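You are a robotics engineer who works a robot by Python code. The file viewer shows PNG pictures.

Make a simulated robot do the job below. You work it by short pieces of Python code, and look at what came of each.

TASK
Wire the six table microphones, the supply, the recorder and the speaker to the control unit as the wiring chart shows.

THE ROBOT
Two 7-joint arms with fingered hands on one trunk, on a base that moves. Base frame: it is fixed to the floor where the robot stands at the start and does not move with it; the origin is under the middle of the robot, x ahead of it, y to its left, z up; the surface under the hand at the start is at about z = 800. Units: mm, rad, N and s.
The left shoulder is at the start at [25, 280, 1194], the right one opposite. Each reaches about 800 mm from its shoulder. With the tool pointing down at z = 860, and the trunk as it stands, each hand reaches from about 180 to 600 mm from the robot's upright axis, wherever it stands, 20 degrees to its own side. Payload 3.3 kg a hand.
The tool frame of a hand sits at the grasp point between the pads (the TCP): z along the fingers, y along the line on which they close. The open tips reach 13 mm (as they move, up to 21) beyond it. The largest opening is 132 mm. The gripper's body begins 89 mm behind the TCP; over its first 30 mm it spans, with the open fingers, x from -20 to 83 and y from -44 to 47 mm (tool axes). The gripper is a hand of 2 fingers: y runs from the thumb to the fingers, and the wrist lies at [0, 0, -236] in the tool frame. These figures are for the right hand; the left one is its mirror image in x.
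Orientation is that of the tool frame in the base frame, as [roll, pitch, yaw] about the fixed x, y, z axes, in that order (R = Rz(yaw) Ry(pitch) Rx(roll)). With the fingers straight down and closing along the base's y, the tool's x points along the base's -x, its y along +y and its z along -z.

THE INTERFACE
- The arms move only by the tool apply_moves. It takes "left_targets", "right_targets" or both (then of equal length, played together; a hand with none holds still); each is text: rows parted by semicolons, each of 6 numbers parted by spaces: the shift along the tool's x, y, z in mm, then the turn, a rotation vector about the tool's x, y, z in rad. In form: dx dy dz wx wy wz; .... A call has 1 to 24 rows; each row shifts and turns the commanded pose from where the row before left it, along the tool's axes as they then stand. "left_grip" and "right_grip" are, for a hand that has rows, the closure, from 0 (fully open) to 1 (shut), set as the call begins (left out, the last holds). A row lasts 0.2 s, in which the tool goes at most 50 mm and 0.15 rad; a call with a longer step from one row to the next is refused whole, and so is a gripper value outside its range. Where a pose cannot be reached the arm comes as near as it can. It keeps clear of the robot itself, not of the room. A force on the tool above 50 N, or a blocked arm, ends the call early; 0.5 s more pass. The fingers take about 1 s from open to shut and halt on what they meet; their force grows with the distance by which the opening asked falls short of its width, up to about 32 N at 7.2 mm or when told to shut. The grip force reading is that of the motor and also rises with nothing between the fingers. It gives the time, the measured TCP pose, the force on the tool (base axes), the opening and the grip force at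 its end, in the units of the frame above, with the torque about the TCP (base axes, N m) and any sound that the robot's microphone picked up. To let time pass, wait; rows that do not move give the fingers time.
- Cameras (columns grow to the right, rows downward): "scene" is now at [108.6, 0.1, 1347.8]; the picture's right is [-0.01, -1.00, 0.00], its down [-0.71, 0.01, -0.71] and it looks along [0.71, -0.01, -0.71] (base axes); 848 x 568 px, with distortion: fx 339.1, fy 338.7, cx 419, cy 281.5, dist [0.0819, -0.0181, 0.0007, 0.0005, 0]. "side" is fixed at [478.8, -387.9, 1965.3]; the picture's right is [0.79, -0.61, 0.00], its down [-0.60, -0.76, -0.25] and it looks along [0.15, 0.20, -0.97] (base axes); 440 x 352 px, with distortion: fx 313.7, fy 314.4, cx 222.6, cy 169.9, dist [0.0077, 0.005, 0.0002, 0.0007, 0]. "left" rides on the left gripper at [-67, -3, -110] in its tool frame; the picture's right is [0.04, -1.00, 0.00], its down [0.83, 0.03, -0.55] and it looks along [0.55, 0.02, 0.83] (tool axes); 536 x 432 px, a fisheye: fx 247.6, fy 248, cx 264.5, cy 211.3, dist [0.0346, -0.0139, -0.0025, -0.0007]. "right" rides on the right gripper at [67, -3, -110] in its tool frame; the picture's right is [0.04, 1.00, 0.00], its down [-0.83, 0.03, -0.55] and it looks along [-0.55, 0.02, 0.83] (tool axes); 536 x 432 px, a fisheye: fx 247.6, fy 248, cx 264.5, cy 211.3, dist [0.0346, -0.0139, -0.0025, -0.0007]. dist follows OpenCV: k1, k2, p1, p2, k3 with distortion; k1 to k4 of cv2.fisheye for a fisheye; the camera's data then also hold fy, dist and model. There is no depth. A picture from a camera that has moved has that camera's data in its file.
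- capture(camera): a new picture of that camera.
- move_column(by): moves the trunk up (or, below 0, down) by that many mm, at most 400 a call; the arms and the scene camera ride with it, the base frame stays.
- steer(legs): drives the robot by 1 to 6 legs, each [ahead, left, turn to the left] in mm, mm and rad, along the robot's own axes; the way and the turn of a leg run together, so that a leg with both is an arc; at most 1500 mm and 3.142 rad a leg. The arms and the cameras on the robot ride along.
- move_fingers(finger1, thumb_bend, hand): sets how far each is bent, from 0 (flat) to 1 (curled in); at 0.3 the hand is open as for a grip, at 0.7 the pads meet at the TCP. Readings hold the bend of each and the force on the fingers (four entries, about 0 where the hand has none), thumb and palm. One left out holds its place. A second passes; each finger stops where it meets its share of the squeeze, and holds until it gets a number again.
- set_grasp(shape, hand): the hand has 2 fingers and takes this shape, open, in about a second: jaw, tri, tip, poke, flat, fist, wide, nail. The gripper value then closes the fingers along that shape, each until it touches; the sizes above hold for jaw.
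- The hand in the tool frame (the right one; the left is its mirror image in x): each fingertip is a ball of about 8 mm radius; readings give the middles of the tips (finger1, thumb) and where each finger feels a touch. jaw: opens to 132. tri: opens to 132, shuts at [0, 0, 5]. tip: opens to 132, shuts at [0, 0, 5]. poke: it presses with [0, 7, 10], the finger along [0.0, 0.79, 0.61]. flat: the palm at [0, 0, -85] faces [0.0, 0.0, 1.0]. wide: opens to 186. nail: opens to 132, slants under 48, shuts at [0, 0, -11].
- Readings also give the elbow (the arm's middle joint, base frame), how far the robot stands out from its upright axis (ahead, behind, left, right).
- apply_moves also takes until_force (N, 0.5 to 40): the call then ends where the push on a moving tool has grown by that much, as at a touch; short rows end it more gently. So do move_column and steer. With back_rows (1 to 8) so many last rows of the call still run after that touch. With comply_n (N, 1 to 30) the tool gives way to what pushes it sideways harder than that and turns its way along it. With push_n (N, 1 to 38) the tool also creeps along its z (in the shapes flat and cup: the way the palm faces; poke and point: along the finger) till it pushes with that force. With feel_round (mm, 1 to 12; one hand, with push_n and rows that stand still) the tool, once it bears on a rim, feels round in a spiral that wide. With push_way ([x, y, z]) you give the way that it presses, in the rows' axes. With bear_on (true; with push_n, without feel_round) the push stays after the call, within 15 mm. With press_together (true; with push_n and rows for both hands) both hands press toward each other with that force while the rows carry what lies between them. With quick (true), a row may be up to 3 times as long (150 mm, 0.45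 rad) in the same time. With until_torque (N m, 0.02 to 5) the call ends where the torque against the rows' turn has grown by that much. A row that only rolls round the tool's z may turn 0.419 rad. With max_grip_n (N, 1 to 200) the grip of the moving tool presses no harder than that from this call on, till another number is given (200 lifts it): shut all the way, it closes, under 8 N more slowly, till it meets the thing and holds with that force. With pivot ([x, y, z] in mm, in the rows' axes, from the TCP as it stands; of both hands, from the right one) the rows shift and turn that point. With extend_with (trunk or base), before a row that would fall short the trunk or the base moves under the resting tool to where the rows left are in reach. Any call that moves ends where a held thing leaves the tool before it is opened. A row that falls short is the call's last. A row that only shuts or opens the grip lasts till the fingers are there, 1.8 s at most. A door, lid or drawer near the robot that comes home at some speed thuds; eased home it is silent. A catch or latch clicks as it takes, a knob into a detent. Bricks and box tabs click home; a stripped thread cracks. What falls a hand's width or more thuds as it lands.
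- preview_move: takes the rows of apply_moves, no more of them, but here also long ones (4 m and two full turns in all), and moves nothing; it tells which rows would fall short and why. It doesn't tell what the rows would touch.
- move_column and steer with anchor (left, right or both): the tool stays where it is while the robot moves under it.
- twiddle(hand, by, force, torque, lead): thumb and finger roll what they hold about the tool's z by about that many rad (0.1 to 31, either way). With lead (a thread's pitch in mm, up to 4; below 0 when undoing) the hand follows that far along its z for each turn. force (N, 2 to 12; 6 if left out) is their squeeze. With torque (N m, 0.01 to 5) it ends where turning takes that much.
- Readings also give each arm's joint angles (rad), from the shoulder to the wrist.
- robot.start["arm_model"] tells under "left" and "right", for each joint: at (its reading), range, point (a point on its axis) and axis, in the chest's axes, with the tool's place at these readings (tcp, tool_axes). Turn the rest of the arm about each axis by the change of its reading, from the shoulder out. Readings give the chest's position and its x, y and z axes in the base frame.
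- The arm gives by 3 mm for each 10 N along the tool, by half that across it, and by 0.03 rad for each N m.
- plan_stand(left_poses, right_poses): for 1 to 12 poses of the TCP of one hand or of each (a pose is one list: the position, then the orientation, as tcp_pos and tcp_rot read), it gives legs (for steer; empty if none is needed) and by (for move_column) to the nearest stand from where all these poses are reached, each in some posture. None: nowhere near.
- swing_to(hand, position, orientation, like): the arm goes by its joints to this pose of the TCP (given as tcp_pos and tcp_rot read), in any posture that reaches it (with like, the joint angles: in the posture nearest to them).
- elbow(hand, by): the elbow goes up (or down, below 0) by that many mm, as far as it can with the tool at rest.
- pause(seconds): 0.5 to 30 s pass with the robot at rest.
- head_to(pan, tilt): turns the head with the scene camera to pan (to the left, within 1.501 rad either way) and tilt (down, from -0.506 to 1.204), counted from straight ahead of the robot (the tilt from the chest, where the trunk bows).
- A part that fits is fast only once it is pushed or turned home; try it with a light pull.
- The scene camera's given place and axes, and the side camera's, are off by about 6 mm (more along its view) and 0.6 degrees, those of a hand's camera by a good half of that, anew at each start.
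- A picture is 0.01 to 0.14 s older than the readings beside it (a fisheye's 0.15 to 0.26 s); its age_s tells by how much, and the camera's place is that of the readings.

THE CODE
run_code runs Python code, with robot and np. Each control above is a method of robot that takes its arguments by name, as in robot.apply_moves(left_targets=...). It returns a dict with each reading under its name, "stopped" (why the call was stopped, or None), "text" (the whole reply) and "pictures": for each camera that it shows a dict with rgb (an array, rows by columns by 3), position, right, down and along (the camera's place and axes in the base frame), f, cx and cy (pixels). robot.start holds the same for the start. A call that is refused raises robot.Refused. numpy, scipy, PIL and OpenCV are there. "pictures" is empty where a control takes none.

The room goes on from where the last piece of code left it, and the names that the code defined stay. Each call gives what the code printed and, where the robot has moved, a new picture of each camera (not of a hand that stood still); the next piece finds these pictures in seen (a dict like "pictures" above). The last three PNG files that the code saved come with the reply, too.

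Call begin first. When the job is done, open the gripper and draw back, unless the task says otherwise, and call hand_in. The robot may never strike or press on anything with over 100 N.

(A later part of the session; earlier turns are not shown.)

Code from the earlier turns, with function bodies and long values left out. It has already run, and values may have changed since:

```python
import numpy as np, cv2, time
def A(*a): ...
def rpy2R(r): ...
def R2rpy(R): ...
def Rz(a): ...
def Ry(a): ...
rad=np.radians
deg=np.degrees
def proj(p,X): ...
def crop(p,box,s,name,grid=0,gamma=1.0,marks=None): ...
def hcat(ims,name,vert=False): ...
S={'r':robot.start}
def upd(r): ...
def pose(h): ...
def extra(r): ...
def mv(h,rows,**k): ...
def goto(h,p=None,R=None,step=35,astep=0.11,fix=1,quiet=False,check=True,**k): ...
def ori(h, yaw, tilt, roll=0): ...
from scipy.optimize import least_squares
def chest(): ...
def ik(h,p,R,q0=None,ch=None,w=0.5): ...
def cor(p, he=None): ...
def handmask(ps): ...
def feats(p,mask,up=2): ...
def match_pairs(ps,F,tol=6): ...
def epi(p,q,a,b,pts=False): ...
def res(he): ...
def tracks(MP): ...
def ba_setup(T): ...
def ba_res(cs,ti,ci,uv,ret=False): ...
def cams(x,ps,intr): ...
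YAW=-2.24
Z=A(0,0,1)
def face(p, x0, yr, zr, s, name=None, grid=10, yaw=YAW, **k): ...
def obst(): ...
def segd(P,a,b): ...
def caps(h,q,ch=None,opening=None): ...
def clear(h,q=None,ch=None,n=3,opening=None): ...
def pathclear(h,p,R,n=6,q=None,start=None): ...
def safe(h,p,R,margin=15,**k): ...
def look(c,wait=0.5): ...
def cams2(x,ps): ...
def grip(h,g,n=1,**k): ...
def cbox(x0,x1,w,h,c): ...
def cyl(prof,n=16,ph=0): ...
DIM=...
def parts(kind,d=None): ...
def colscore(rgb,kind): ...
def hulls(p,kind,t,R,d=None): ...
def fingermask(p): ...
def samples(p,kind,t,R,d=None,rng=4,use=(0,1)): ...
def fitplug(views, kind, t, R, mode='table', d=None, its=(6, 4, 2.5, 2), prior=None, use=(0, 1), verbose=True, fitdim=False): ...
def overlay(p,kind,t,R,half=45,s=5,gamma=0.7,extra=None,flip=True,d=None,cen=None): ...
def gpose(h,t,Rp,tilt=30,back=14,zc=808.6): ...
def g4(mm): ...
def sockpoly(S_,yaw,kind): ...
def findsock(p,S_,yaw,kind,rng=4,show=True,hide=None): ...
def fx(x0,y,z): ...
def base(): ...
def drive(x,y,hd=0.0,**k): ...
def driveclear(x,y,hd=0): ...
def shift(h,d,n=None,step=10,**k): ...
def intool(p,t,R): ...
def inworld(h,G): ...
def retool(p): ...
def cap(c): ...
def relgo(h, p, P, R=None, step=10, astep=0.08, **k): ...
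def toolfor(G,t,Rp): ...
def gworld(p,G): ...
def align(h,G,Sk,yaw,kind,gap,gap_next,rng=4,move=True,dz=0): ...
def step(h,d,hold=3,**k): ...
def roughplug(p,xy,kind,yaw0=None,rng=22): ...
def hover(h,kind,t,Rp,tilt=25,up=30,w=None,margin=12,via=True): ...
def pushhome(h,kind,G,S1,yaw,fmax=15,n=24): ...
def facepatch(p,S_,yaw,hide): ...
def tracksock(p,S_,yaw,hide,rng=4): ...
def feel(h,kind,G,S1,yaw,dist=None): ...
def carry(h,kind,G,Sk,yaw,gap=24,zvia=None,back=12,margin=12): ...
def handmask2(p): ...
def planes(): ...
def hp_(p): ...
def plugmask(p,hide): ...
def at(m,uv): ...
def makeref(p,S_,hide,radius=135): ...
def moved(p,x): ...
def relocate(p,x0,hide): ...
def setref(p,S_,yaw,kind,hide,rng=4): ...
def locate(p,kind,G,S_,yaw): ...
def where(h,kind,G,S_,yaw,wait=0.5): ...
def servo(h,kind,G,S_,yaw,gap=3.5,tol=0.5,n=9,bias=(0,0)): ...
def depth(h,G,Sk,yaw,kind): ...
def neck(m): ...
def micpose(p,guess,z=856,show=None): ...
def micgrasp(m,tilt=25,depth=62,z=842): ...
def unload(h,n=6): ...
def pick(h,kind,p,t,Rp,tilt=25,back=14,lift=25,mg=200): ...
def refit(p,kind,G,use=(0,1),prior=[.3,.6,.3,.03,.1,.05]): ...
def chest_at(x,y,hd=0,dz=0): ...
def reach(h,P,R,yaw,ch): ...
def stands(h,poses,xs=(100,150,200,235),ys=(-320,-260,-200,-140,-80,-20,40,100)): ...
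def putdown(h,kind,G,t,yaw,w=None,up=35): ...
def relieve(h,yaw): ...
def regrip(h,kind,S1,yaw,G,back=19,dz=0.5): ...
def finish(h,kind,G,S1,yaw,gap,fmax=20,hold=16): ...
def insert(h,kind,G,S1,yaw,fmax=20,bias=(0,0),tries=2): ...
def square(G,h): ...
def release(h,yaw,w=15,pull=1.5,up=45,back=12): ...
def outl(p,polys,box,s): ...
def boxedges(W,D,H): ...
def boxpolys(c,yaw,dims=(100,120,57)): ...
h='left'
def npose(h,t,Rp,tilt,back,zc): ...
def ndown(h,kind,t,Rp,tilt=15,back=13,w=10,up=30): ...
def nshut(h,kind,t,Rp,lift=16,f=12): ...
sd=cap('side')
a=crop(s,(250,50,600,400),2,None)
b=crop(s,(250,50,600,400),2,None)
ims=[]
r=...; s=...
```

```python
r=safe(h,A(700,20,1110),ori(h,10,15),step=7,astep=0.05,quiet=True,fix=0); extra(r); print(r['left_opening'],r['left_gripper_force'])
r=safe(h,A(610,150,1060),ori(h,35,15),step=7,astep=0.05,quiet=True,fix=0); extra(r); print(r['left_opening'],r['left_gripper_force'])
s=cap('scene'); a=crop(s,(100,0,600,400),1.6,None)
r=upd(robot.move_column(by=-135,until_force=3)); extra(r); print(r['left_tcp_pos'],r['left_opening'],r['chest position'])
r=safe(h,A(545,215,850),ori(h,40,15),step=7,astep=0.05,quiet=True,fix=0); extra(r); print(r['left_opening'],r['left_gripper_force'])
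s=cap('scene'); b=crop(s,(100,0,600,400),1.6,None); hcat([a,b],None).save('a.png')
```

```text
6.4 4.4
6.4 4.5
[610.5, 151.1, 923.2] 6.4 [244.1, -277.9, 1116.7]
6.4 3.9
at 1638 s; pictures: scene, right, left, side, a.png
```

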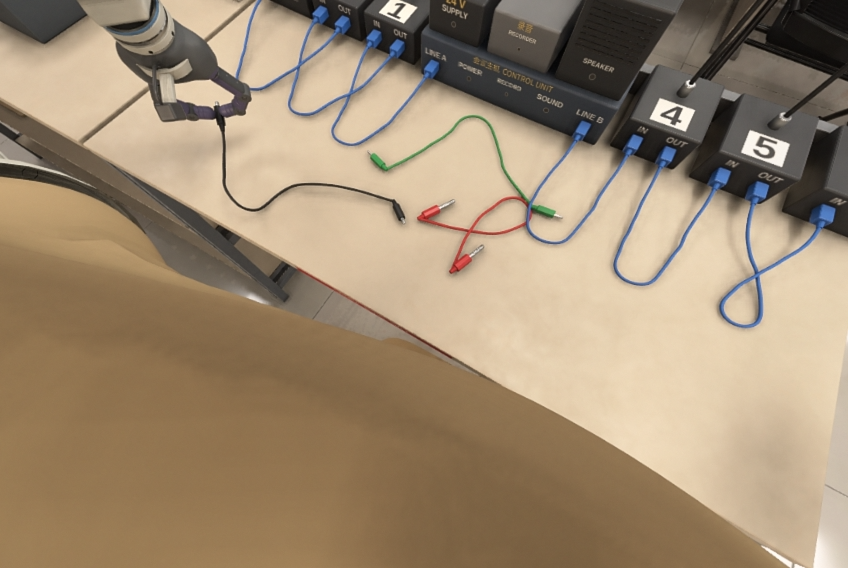

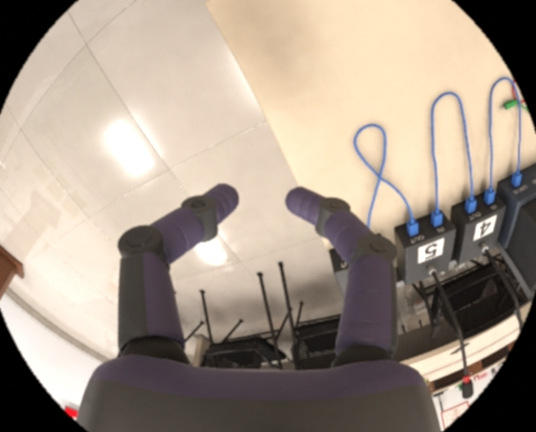

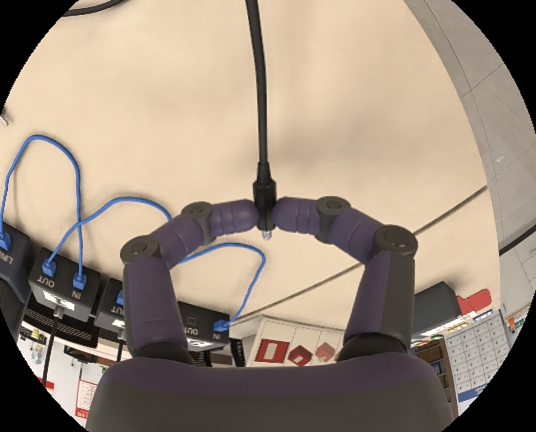

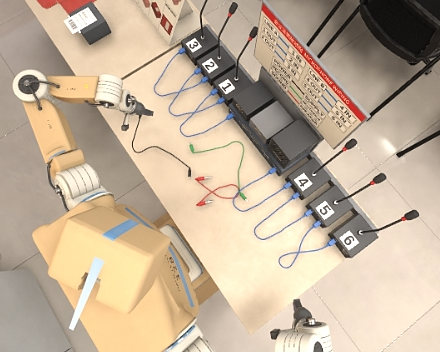

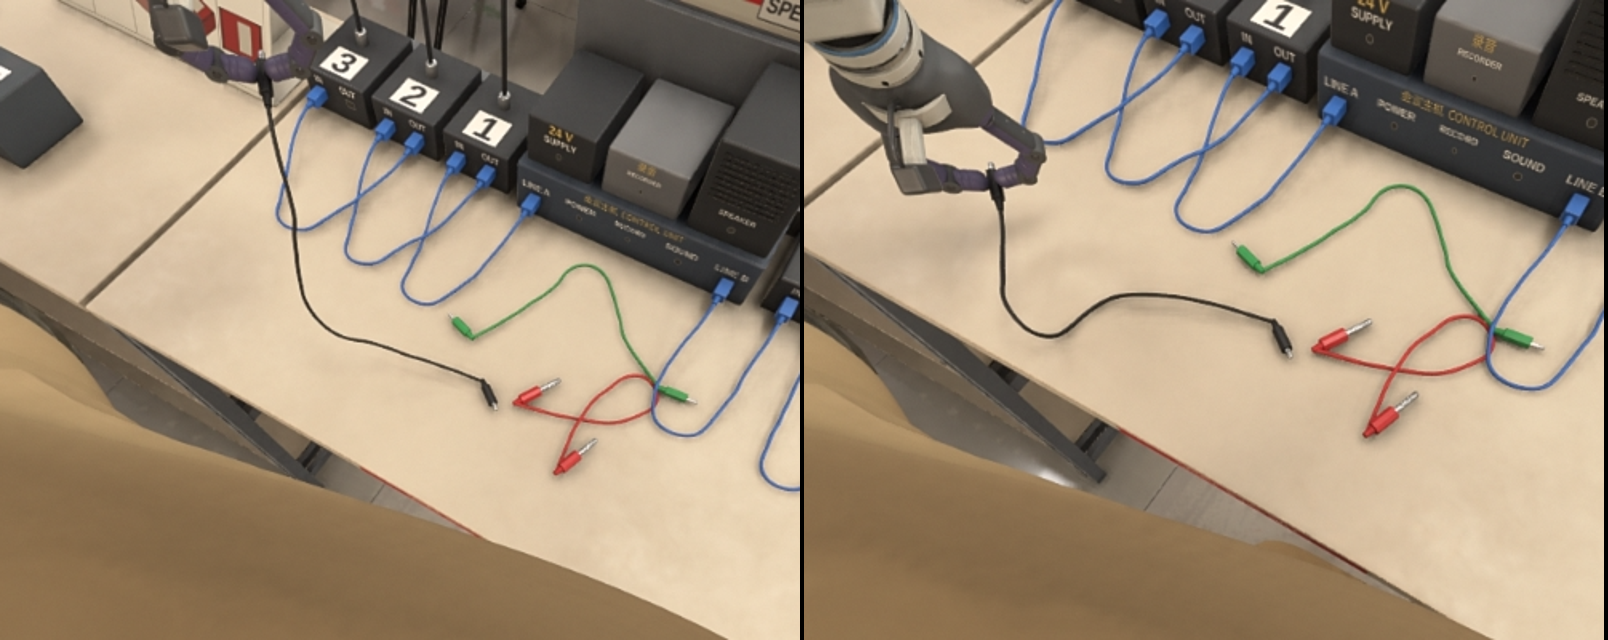

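```python
r=upd(robot.head_to(pan=0.0,tilt=0.782))
r=goto(h,A(548,225,815),ori(h,40,0),step=7,astep=0.05,quiet=True,fix=0,until_force=4)
r=shift(h,-Z*20,step=2,until_force=3); print(r['left_tcp_pos'],r['stopped'])
r=grip(h,g4(22),n=2); r=shift(h,Z*25,step=6); p=look(h)
t,Rp=roughplug(p,pose(h)[0][:2]-A(5,4),'black',40)
p,t,Rp,e=ndown(h,'black',t,Rp,tilt=0,back=15,up=18)
G,im=nshut(h,'black',t,Rp,f=14); im.save('a.png')
```

```text
[549.3, 223.4, 801.2] stopped in row 10 (left hand): the force on the tool changed by as much as was asked; the commanded pose now lies on the row's line, as far along as the tool got
 fit black t [556.12 232.83 805.6 ] rpy [ 0.    0.   48.32] n [58] med 0.09 
 fit black t [556.55 232.11 805.6 ] rpy [ 0.   -0.   48.28] n [59] med 0.16 
 tips in plug [-14.85   0.86   1.98] True [0.0, 0.1, 0.0, 0.1, 1.6, 0.1] [None, [-0.6, -18.5, -3.1]] [2.103, 1.34, -2.25, 1.824, -1.34, 0.054, 1.309]
 shut 8.3 5.1 [[-1.0, 11.1, -11.3], [-0.3, -13.4, -11.9]] [[-0.3, 5.0, -9.7], [0.6, -7.3, -9.2]]
 fit black t [554.71 233.87 805.38] rpy [ 0.   -0.   30.12] n [14] med 0.17 
 G [14.61 -0.24 -8.92] [-179.76    0.17   18.2 ] -> [14.56 -0.86 -7.92] [-179.75   -3.69   15.82] 6.5 14.7 [[0.4, 4.3, -10.1], [0.1, -7.0, -9.7]]
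at 1657 s; pictures: scene, left, side, a.png
```

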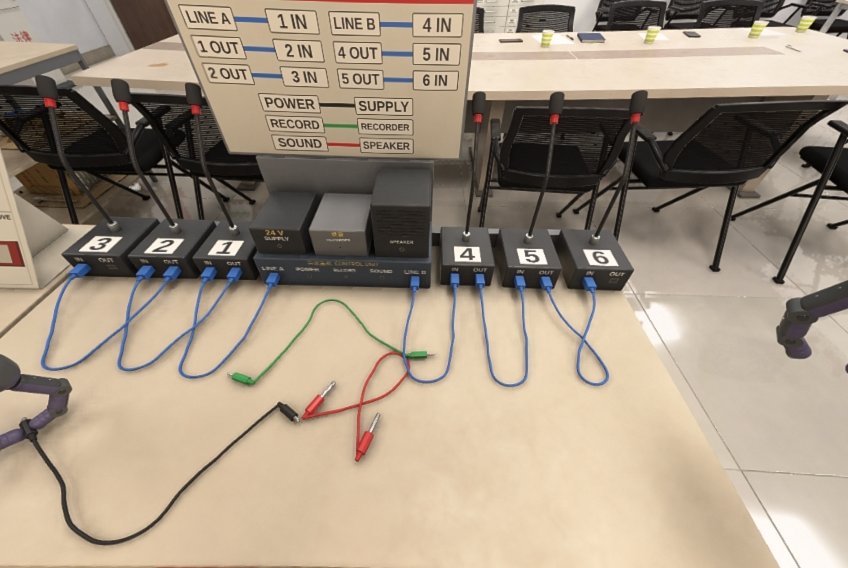

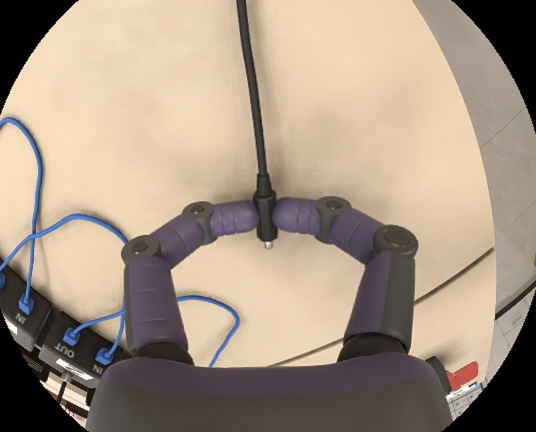

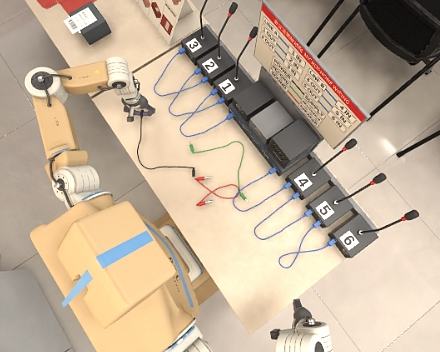

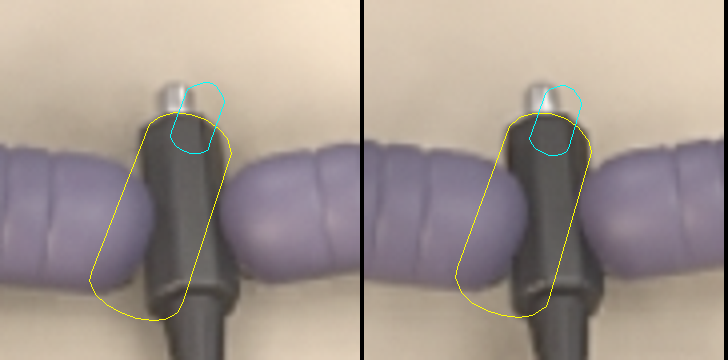

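```python
p=look(h)
G0=(A(14.9,-1.3,-9),rpy2R(rad(A(180,0,0))))
def ovl(p,kind,G,half=42,s=9):
    t,Rp=gworld(p,G); L=DIM[kind][0]; a=np.linspace(0,2*np.pi,25)
    ring=lambda x,r:t+np.c_[np.full(25,x),r*np.cos(a),r*np.sin(a)]@Rp.T
    return overlay(p,kind,t,Rp,half,s,gamma=0.55,extra=[ring(-L-10,2.9),ring(-L,3.9)],cen=t-Rp[:,0]*12)
G1=refit(p,'black',G0,prior=[.3,.4,.5,.0001,.03,.02]); print(G1[0],deg(R2rpy(G1[1])))
hcat([ovl(p,'black',G0),ovl(p,'black',G1)],None).save('a.png')
stands(h,[(A(805,-69,820),ori(h,-2,0),-2)],xs=(235,)); stands(h,[(A(817,-33,882),ori(h,-2,0),-2)],xs=(235,)); stands(h,[(A(817,-33,882),ori(h,-2,8),-2)],xs=(235,))
```

```text
[14.67 -1.48 -8.52] [180.     0.18  -1.34]
        -320   -260   -200   -140    -80    -20     40    100
 235   -0.14  -0.18  -0.26  -0.39  -0.56  -0.83  -1.16  -1.50
        -320   -260   -200   -140    -80    -20     40    100
 235   -0.25  -0.25  -0.30  -0.39  -0.53  -0.71  -0.99  -1.32
        -320   -260   -200   -140    -80    -20     40    100
 235    0.00   0.00   0.00  -0.12  -0.27  -0.51  -0.83  -1.17
at 1658 s; pictures: scene, side, a.png
```

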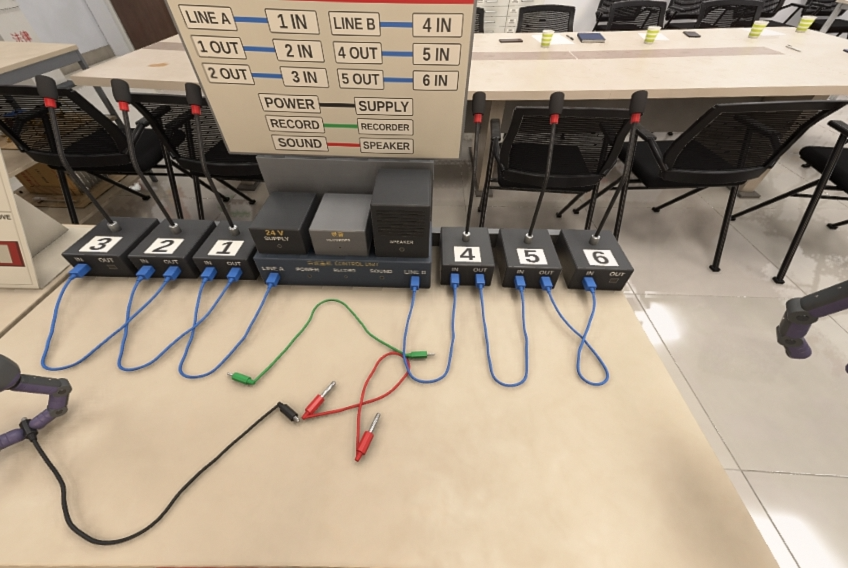

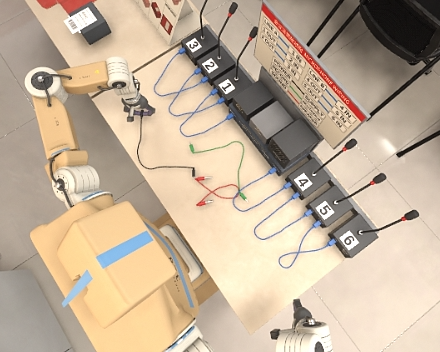

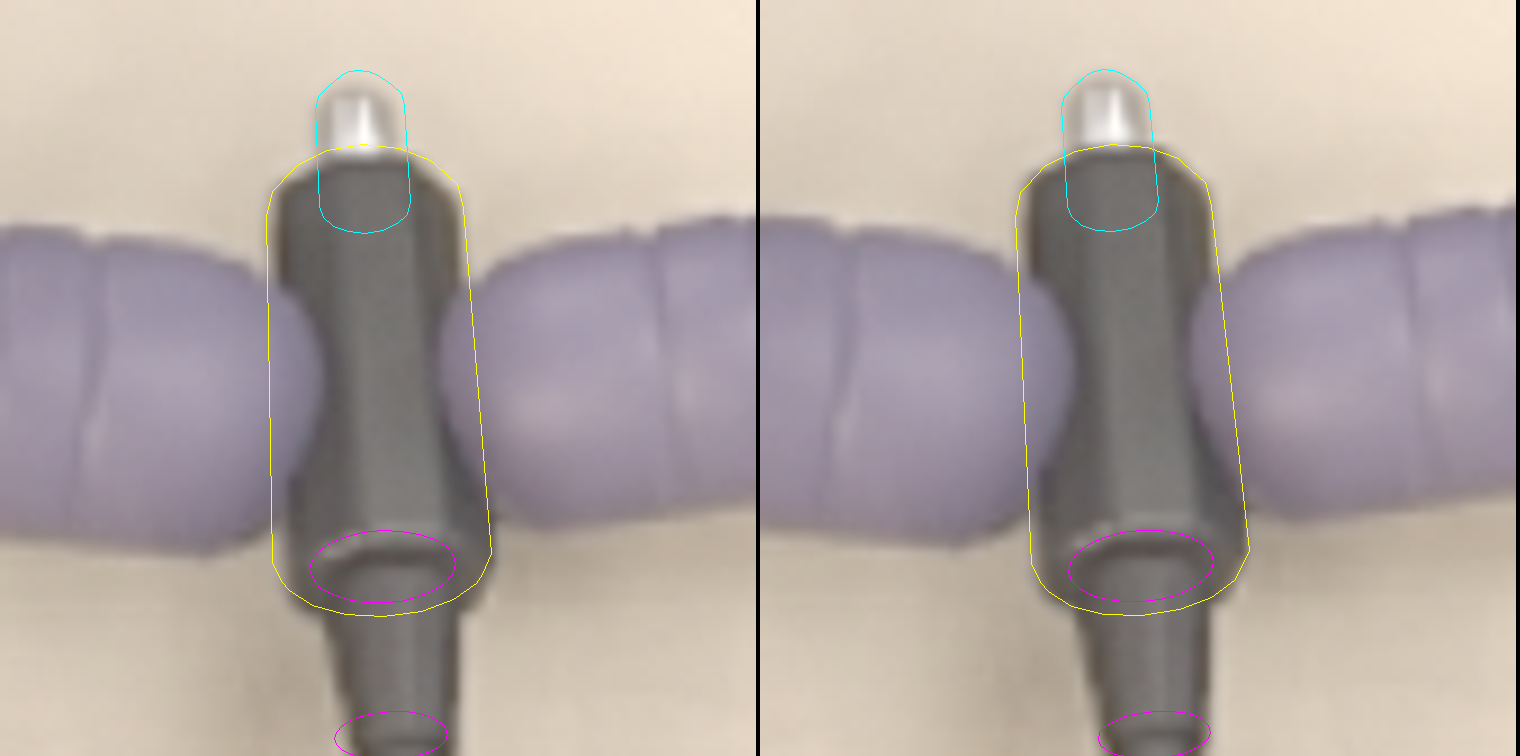

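```python
G=G1
def lean(h,kind,G,ang=24,push=6):
    r=shift(h,-Z*22,step=2,until_force=2.5); print(' touch',r[h+'_tcp_pos'],bool(r['stopped']))
    P,R=pose(h); yw=deg(np.arctan2(*(R@G[1])[1::-1,0])); ax=R.T@(Rz(rad(yw))@A(0,-1,0)); n=int(ang/2)
    tz=np.mean(S['r'][h+'_fingertips'],0)
    r=mv(h,[np.zeros(6)]*2+[np.r_[0,0,0,ax*rad(ang)/n]]*n+[np.zeros(6)]*4,push_n=push,pivot=[0,0,float(tz[2])]); extra(r)
    p=look(h); print(' leaned',p['tcp'],S['r'][h+'_contact_force'],r[h+'_opening'],r[h+'_gripper_force'],r.get(h+'_touch'),r[h+'_fingertips'])
    return p
p=lean(h,'black',G)
piv=A(0,G[0][1],G[0][2]); ims=[]
def pitched(G,a,dx=0,dz=0):
    piv=G[0]-G[1][:,0]*(G[0][0]/G[1][0,0]); Rn=G[1]@Ry(rad(a)); return (piv+Rn@(G[1].T@(G[0]-piv))+Rn@A(dx,0,dz),Rn)
for a in (16,22):
    Ga=pitched(G,a); print(gworld(p,Ga)[0],deg(R2rpy(gworld(p,Ga)[1]))); ims.append(ovl(p,'black',Ga,45,8))
hcat(ims,None).save('a.png')
```

```text
touch [543.9, 223.1, 797.6] True
 leaned [549.96 225.52 798.19] [-0.7, 0.8, 7.6] 7.4 14.3 [[1.2, 5.4, -10.3], [0.7, -5.7, -10.9]] [[-0.3, 9.9, -12.4], [-0.2, -11.9, -12.1]]
[556.32 234.79 807.93] [ 0.08 -7.67 49.78]
[556.4  234.89 806.4 ] [ 0.08 -1.67 49.79]
at 1665 s; pictures: scene, left, side, a.png
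```

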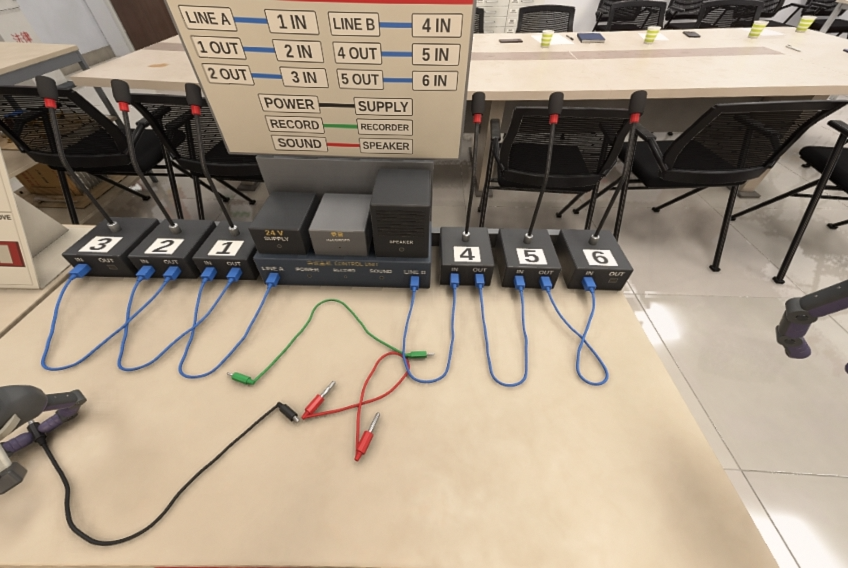

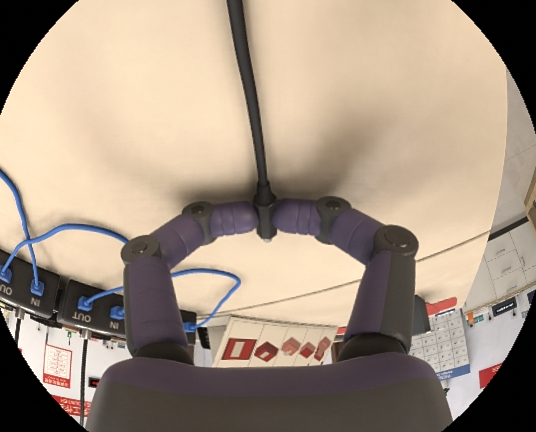

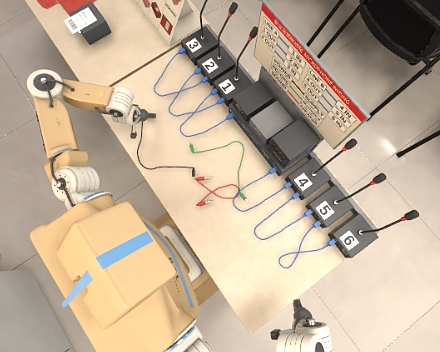

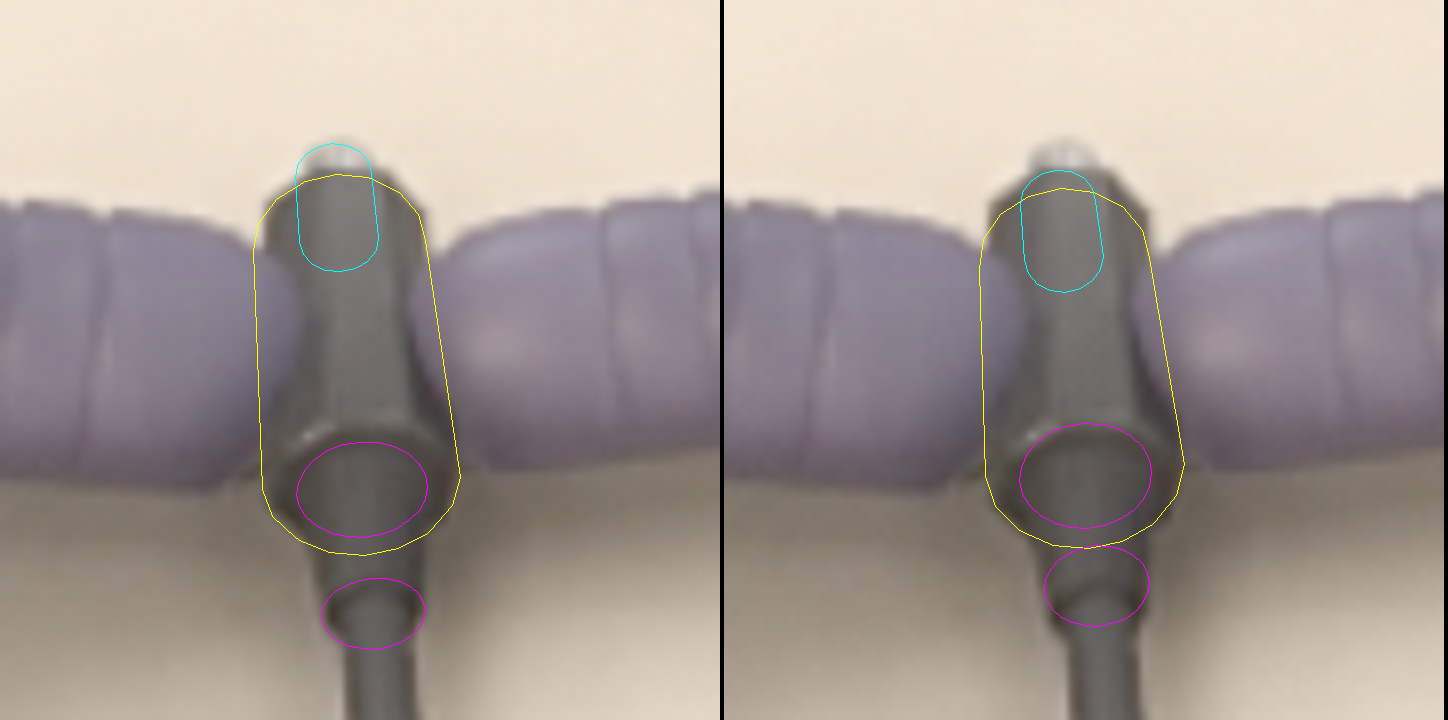

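```python
r=shift(h,Z*25,step=8); p=look(h); G=pitched(G,16,dz=0.4)
G=refit(p,'black',G,prior=[.3,.4,.4,.0001,.03,.02]); print(G[0],deg(R2rpy(G[1])),S['r']['left_gripper_force'],S['r'].get('left_touch')); a=ovl(p,'black',G,45,8)
P,R=toolfor(G,A(640,120,875),Rz(rad(10))); r=safe(h,P,R,step=8,astep=0.06,quiet=True,fix=0); extra(r)
P,R=toolfor(G,A(730,-68,860),Rz(rad(YAW))); r=safe(h,P,R,step=8,astep=0.06,quiet=True,fix=0); extra(r)
p=look(h); hcat([a,ovl(p,'black',G,45,8)],None).save('a.png')
```

```text
[14.64 -1.25 -5.92] [179.86 -12.44  -0.79] 14.6 [[0.1, 5.2, -10.4], [0.8, -5.3, -9.6]]
at 1678 s; pictures: scene, left, side, a.png
```

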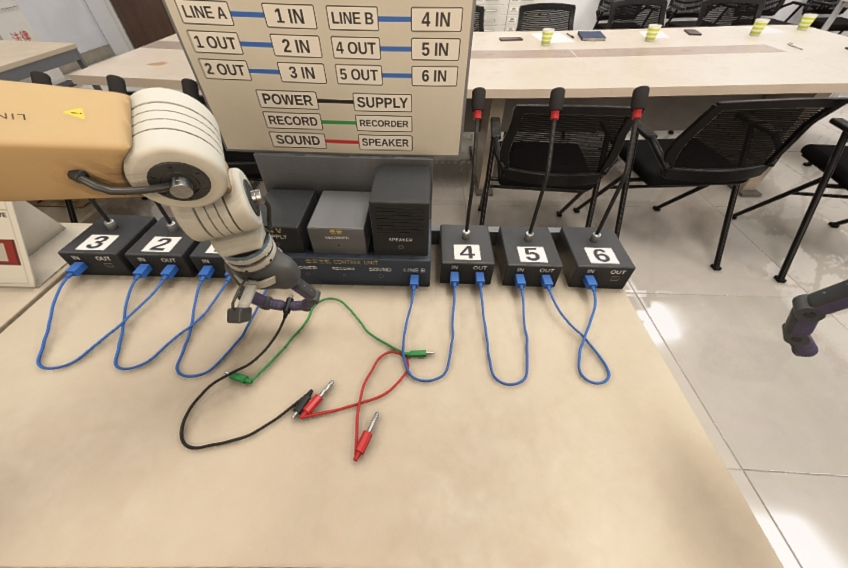

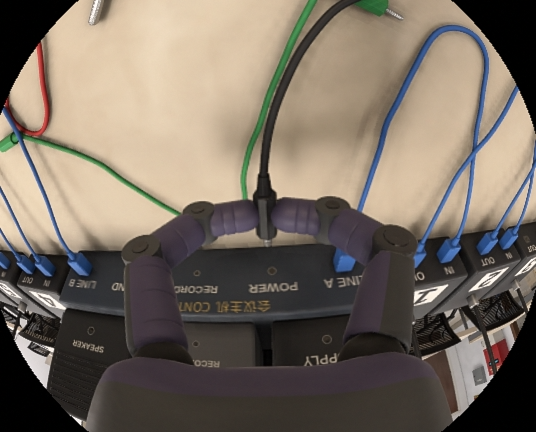

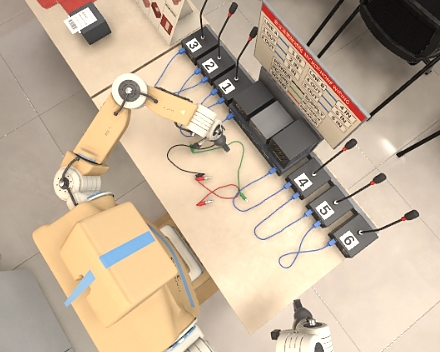

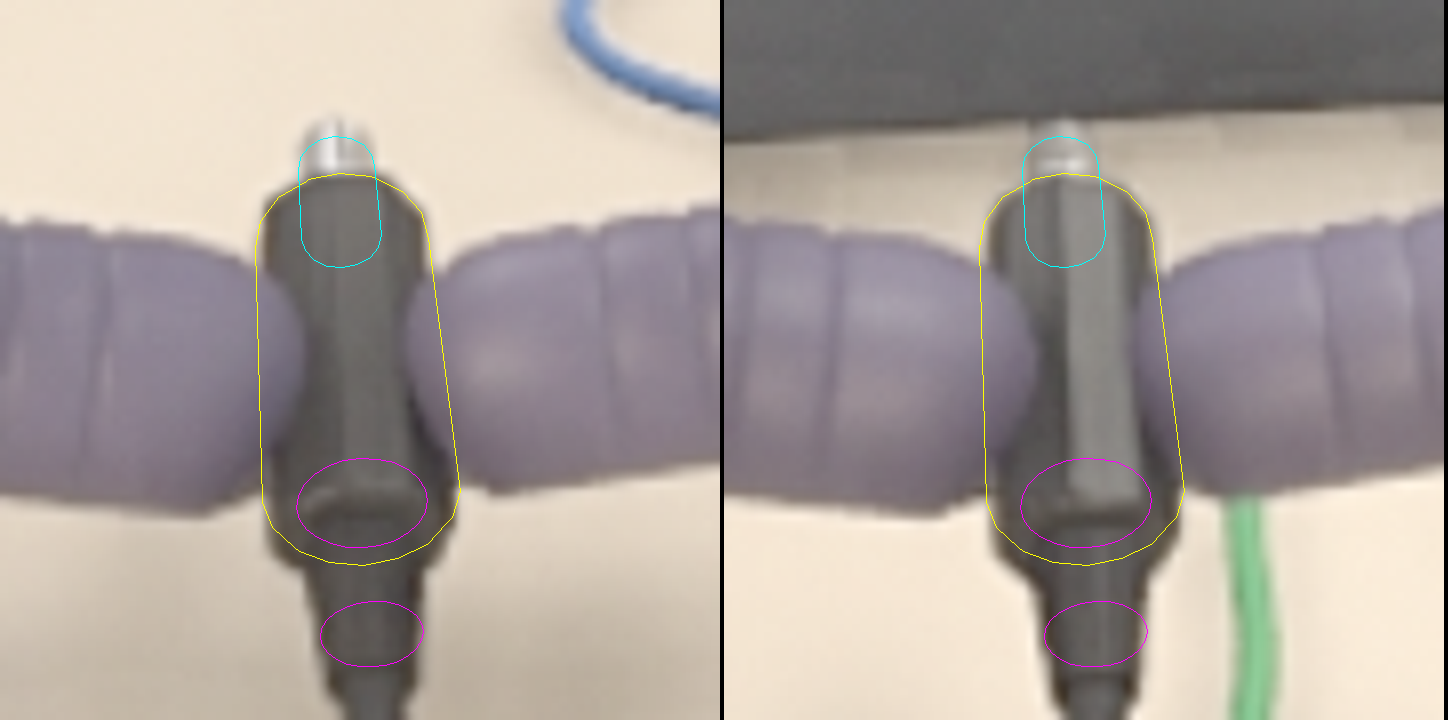

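```python
G=pitched(G,-8)
P,R=toolfor(G,A(640,130,885),Rz(rad(20))); r=safe(h,P,R,step=10,astep=0.06,quiet=True,fix=0); extra(r)
r=drive(205,-160)
P,R=toolfor(G,A(570,420,870),Rz(rad(45))); r=safe(h,P,R,step=10,astep=0.06,quiet=True,fix=0); extra(r)
s=cap('scene'); a=crop(s,(0,250,500,568),1.6,None)
P,R=toolfor(G,A(575,300,822),Rz(rad(35))); r=safe(h,P,R,step=10,astep=0.06,quiet=True,fix=0); extra(r)
s=cap('scene'); b=crop(s,(0,250,500,568),1.6,None); hcat([a,b],None).save('a.png')
```

```text
base [206.0, -160.0, -0.01] None
at 1692 s; pictures: scene, right, left, side, a.png
```

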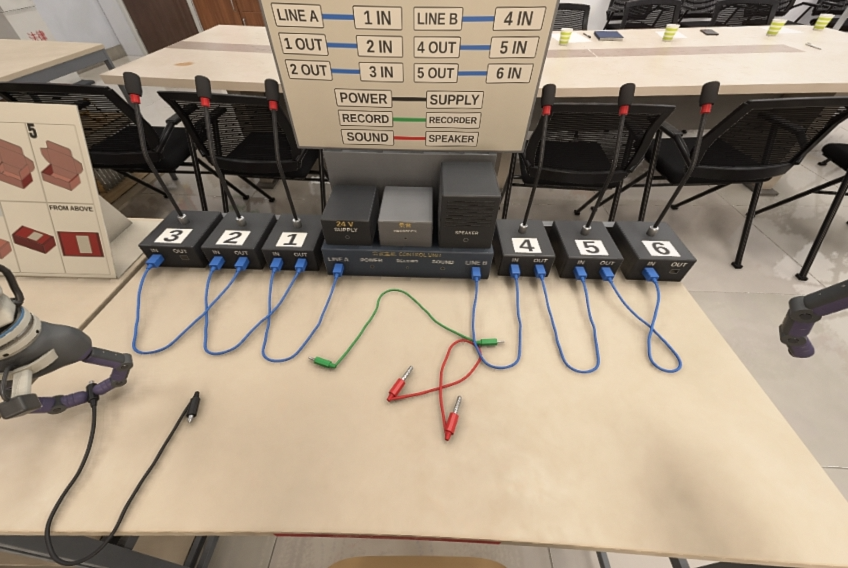

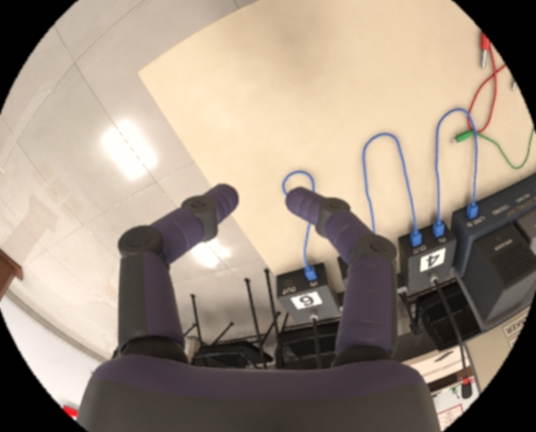

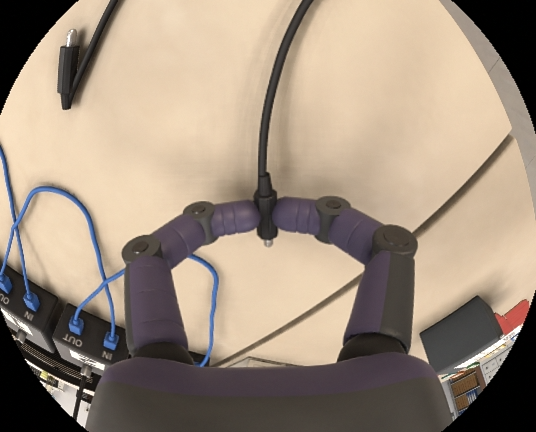

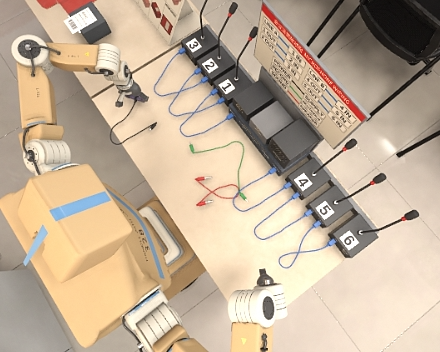

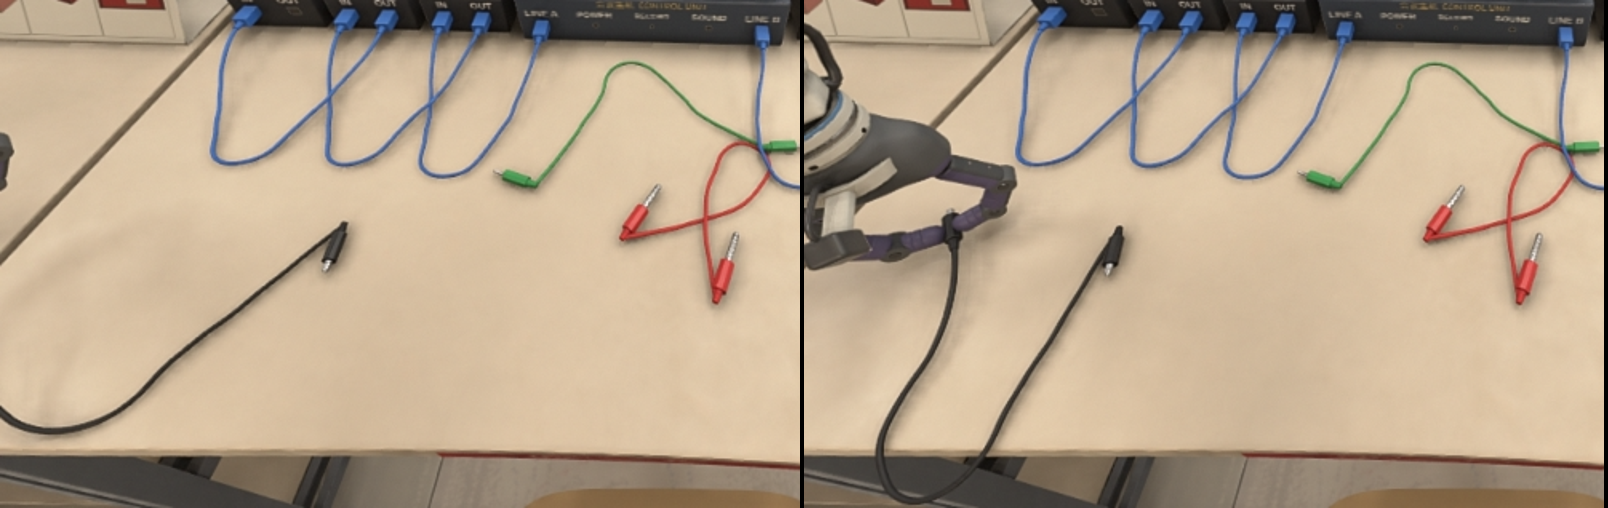

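```python
def lean(h,kind,G,to=22,push=4,f=14,f0=4):
    r=shift(h,-Z*26,step=2,until_force=2.5); print(' touch',r[h+'_tcp_pos'],bool(r['stopped']))
    P,R=pose(h); yw=deg(np.arctan2(*(R@G[1])[1::-1,0])); ang=to-deg(np.arcsin(R[:,2]@Rz(rad(yw))[:,0])); ax=R.T@(Rz(rad(yw))@A(0,-1,0)); n=max(1,int(ang/2))
    r=grip(h,1.0,n=4,push_n=push,max_grip_n=f0); print(' light',r[h+'_opening'],r[h+'_gripper_force'],r.get(h+'_touch'))
    tz=np.mean(S['r'][h+'_fingertips'],0)
    r=mv(h,[np.r_[0,0,0,ax*rad(ang)/n]]*n+[np.zeros(6)]*4,push_n=push,pivot=[0,0,float(tz[2])]); extra(r)
    print(' leaned',r[h+'_contact_force'],r[h+'_opening'],r[h+'_gripper_force'],r.get(h+'_touch'),r[h+'_fingertips'])
    r=grip(h,1.0,n=4,push_n=push,max_grip_n=f); print(' firm',r[h+'_opening'],r[h+'_gripper_force'],r.get(h+'_touch'),r[h+'_fingertips'])
    r=shift(h,Z*22,step=8); p=look(h); print(' up',S['r'][h+'_opening'],S['r'][h+'_gripper_force'],S['r'].get(h+'_touch'),S['r'][h+'_fingertips'])
    return p
p=lean(h,'black',G,to=24)
print(deg(R2rpy(G[1])))
hcat([ovl(p,'black',pitched(G,a),45,8) for a in (8,14)],None).save('a.png')
```

```text
touch [564.1, 291.0, 799.2] True
 light 6.9 4.1 [[0.7, 4.9, -9.0], [0.2, -6.3, -9.3]]
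 leaned [-0.4, 0.1, 3.9] 7.8 3.9 [[0.1, 4.9, -9.2], [-1.5, -6.4, -8.5]] [[0.5, 9.8, -12.3], [-0.2, -13.1, -12.1]]
 firm 6.3 14.3 [[1.9, 4.8, -6.9], [1.6, -7.4, -7.9]] [[0.3, 9.9, -11.2], [0.3, -11.3, -11.5]]
 up 6.3 14.1 [[1.3, 4.8, -6.9], [2.0, -6.6, -7.5]] [[0.3, 9.9, -11.2], [0.3, -11.3, -11.5]]
[179.87  -4.44  -0.81]
at 1701 s; pictures: scene, left, side, a.png
```

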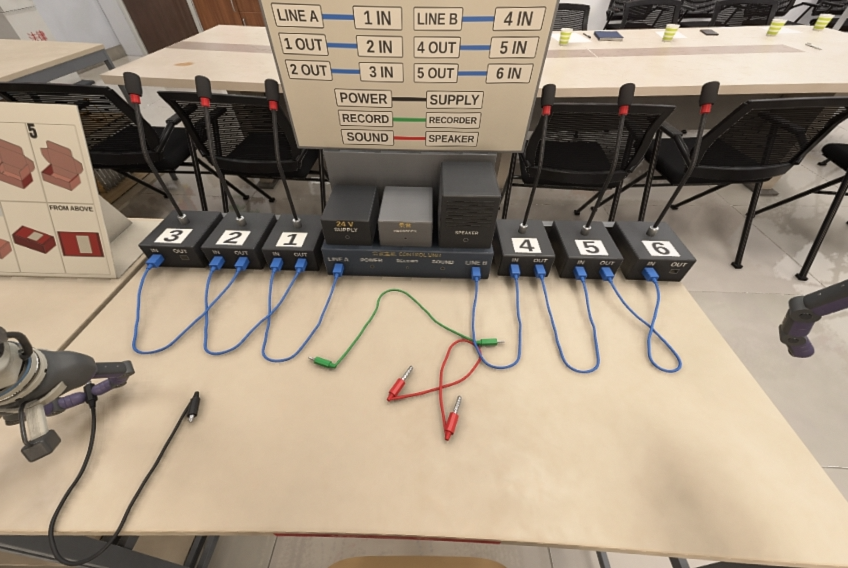

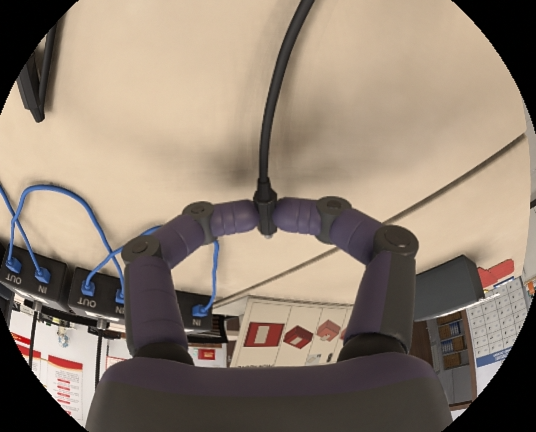

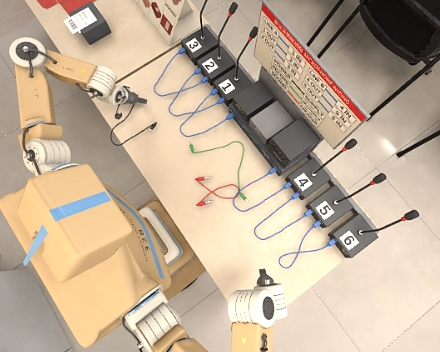

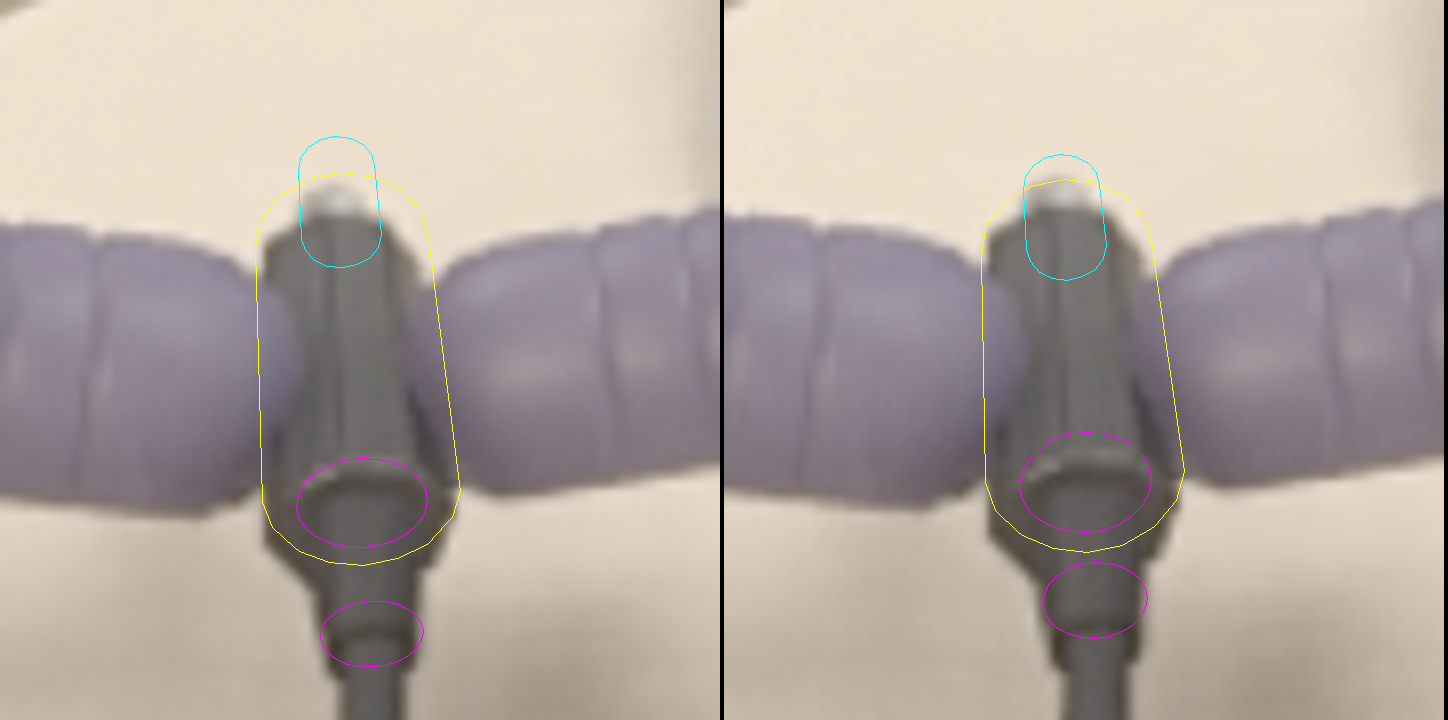

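```python
open('lib18.py','w').write('''
def prof_pts(kind):
    L,W,H,l,w,hh=DIM[kind]
    return [cyl([(-L,W/2-.45),(-L+.5,W/2-.15),(-.5,W/2-.15),(0,W/2-.45)],24),cyl([(-L,RELF[kind][0]),(-L-RELF[kind][2],RELF[kind][1])],24),cyl([(-L-RELF[kind][2],2.05),(-L-RELF[kind][2]-6,2.05)],24),cyl([(0,w/2),(l-w*0.3,w/2),(l,w*0.28)],24)]
RELF={'black':(3.9,2.85,11),'green':(3.6,2.5,10),'red':(4.0,2.9,10.5)}
def silh(p,t,Rp,kind,box,use=(0,1,2),ss=6):
    m=np.zeros(((box[3]-box[1])*ss,(box[2]-box[0])*ss),np.uint8)
    for k in use:
        uv=(proj(p,t+prof_pts(kind)[k]@Rp.T)-A(box[0],box[1])+.5)*ss-.5
        hl=cv2.convexHull(uv.astype(np.float32))[:,0]; cv2.fillConvexPoly(m,np.round(hl*16).astype(np.int32),255,cv2.LINE_AA,4)
    return cv2.GaussianBlur(cv2.resize(m.astype(np.float32)/255,None,fx=1/ss,fy=1/ss,interpolation=cv2.INTER_AREA),(0,0),0.7)
def bfit(p,G,sg=(1.5,1,1.0,.2,.05),kind='black'):
    t,Rp=gworld(p,G); c=proj(p,t-Rp[:,0]*14)[0]; box=(int(c[0]-22),int(c[1]-45),int(c[0]+22),int(c[1]+42))
    I=p['rgb'][box[1]:box[3],box[0]:box[2]].astype(np.float32); g=I.mean(2)
    fing=cv2.GaussianBlur(I[...,2]-I[...,1],(0,0),.8)>4; fing=cv2.dilate(fing.astype(np.uint8),np.ones((5,5),np.uint8))>0
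    fm=fingermask(p)[box[1]:box[3],box[0]:box[2]]>0
    bg=cv2.dilate(np.where(fing,0,g),np.ones((7,7),np.uint8)); bg=np.maximum(cv2.GaussianBlur(bg,(0,0),1.5),110)
    fg=45.; al=np.clip((bg*0.96-g)/(bg*0.96-fg),0,1); sg=np.array(sg,float)
    def get(x):
        x=x*sg; piv=G[0]-G[1][:,0]*(G[0][0]/G[1][0,0]); Rn=G[1]@Rz(x[4])@Ry(x[3]); return (piv+Rn@(G[1].T@(G[0]-piv))+G[1]@x[:3],Rn)
    x=np.zeros(5)
    for it,wd in enumerate((9,5,5)):
        tt,RR=gworld(p,get(x)); m=silh(p,tt,RR,kind,box); mb=(m>.5).astype(np.uint8); k=np.ones((wd,wd),np.uint8)
        band=(cv2.dilate(mb,k)>0)&(cv2.erode(mb,k)==0)&~fing&~fm
        cm=cv2.dilate((silh(p,tt,RR,kind,box,(2,))>.5).astype(np.uint8),np.ones((9,9),np.uint8))>0; rm=cv2.dilate((silh(p,tt,RR,kind,box,(1,))>.5).astype(np.uint8),np.ones((7,7),np.uint8))>0
        band&=~(cm&~rm)
        def f(x):
            e=(silh(p,*gworld(p,get(x)),kind,box)-al)[band]/0.2; return np.r_[np.sign(e)*np.sqrt(2*np.log1p(e*e/2)),x]
        st=A(.15,.15,.15,.008,.008)/sg
        x=least_squares(f,x,jac=lambda x:np.stack([(f(x+d)-f(x-d))/(2*d.sum()) for d in np.diag(st)],1),max_nfev=12).x
    G2=get(x); print(' bfit',G2[0],deg(R2rpy(G2[1])),'rms %.2f n %d'%(np.sqrt(np.mean(f(x)[:-5]**2)),band.sum()),'axis at pinch',G2[0]-G2[1][:,0]*(G2[0][0]/G2[1][0,0]))
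    return G2
def ovl(p,kind,G,half=42,s=9):
    t,Rp=gworld(p,G); L=DIM[kind][0]; a=np.linspace(0,2*np.pi,25)
    ring=lambda x,r:t+np.c_[np.full(25,x),r*np.cos(a),r*np.sin(a)]@Rp.T
    return overlay(p,kind,t,Rp,half,s,gamma=0.55,extra=[ring(-L-RELF[kind][2],RELF[kind][1]),ring(-L,RELF[kind][0]),ring(-L,DIM[kind][1]/2-.3)],cen=t-Rp[:,0]*12)
''')
exec(open('lib18.py').read())
Ga=pitched(G,11,dz=-1.5); Gb=bfit(p,Ga); Gc=bfit(p,pitched(G,6,dz=-2))
hcat([ovl(p,'black',Gb,45,8),ovl(p,'black',Gc,45,8)],None).save('a.png')
```

```text
bfit [13.34 -1.82 -3.14] [-179.91  -16.7    -1.64] rms 0.56 n 390 axis at pinch [ 0.   -1.44 -7.14]
 bfit [13.32 -1.78 -3.13] [180.   -16.72  -1.53] rms 0.56 n 389 axis at pinch [ 0.   -1.42 -7.13]
at 1701 s; pictures: a.png
```

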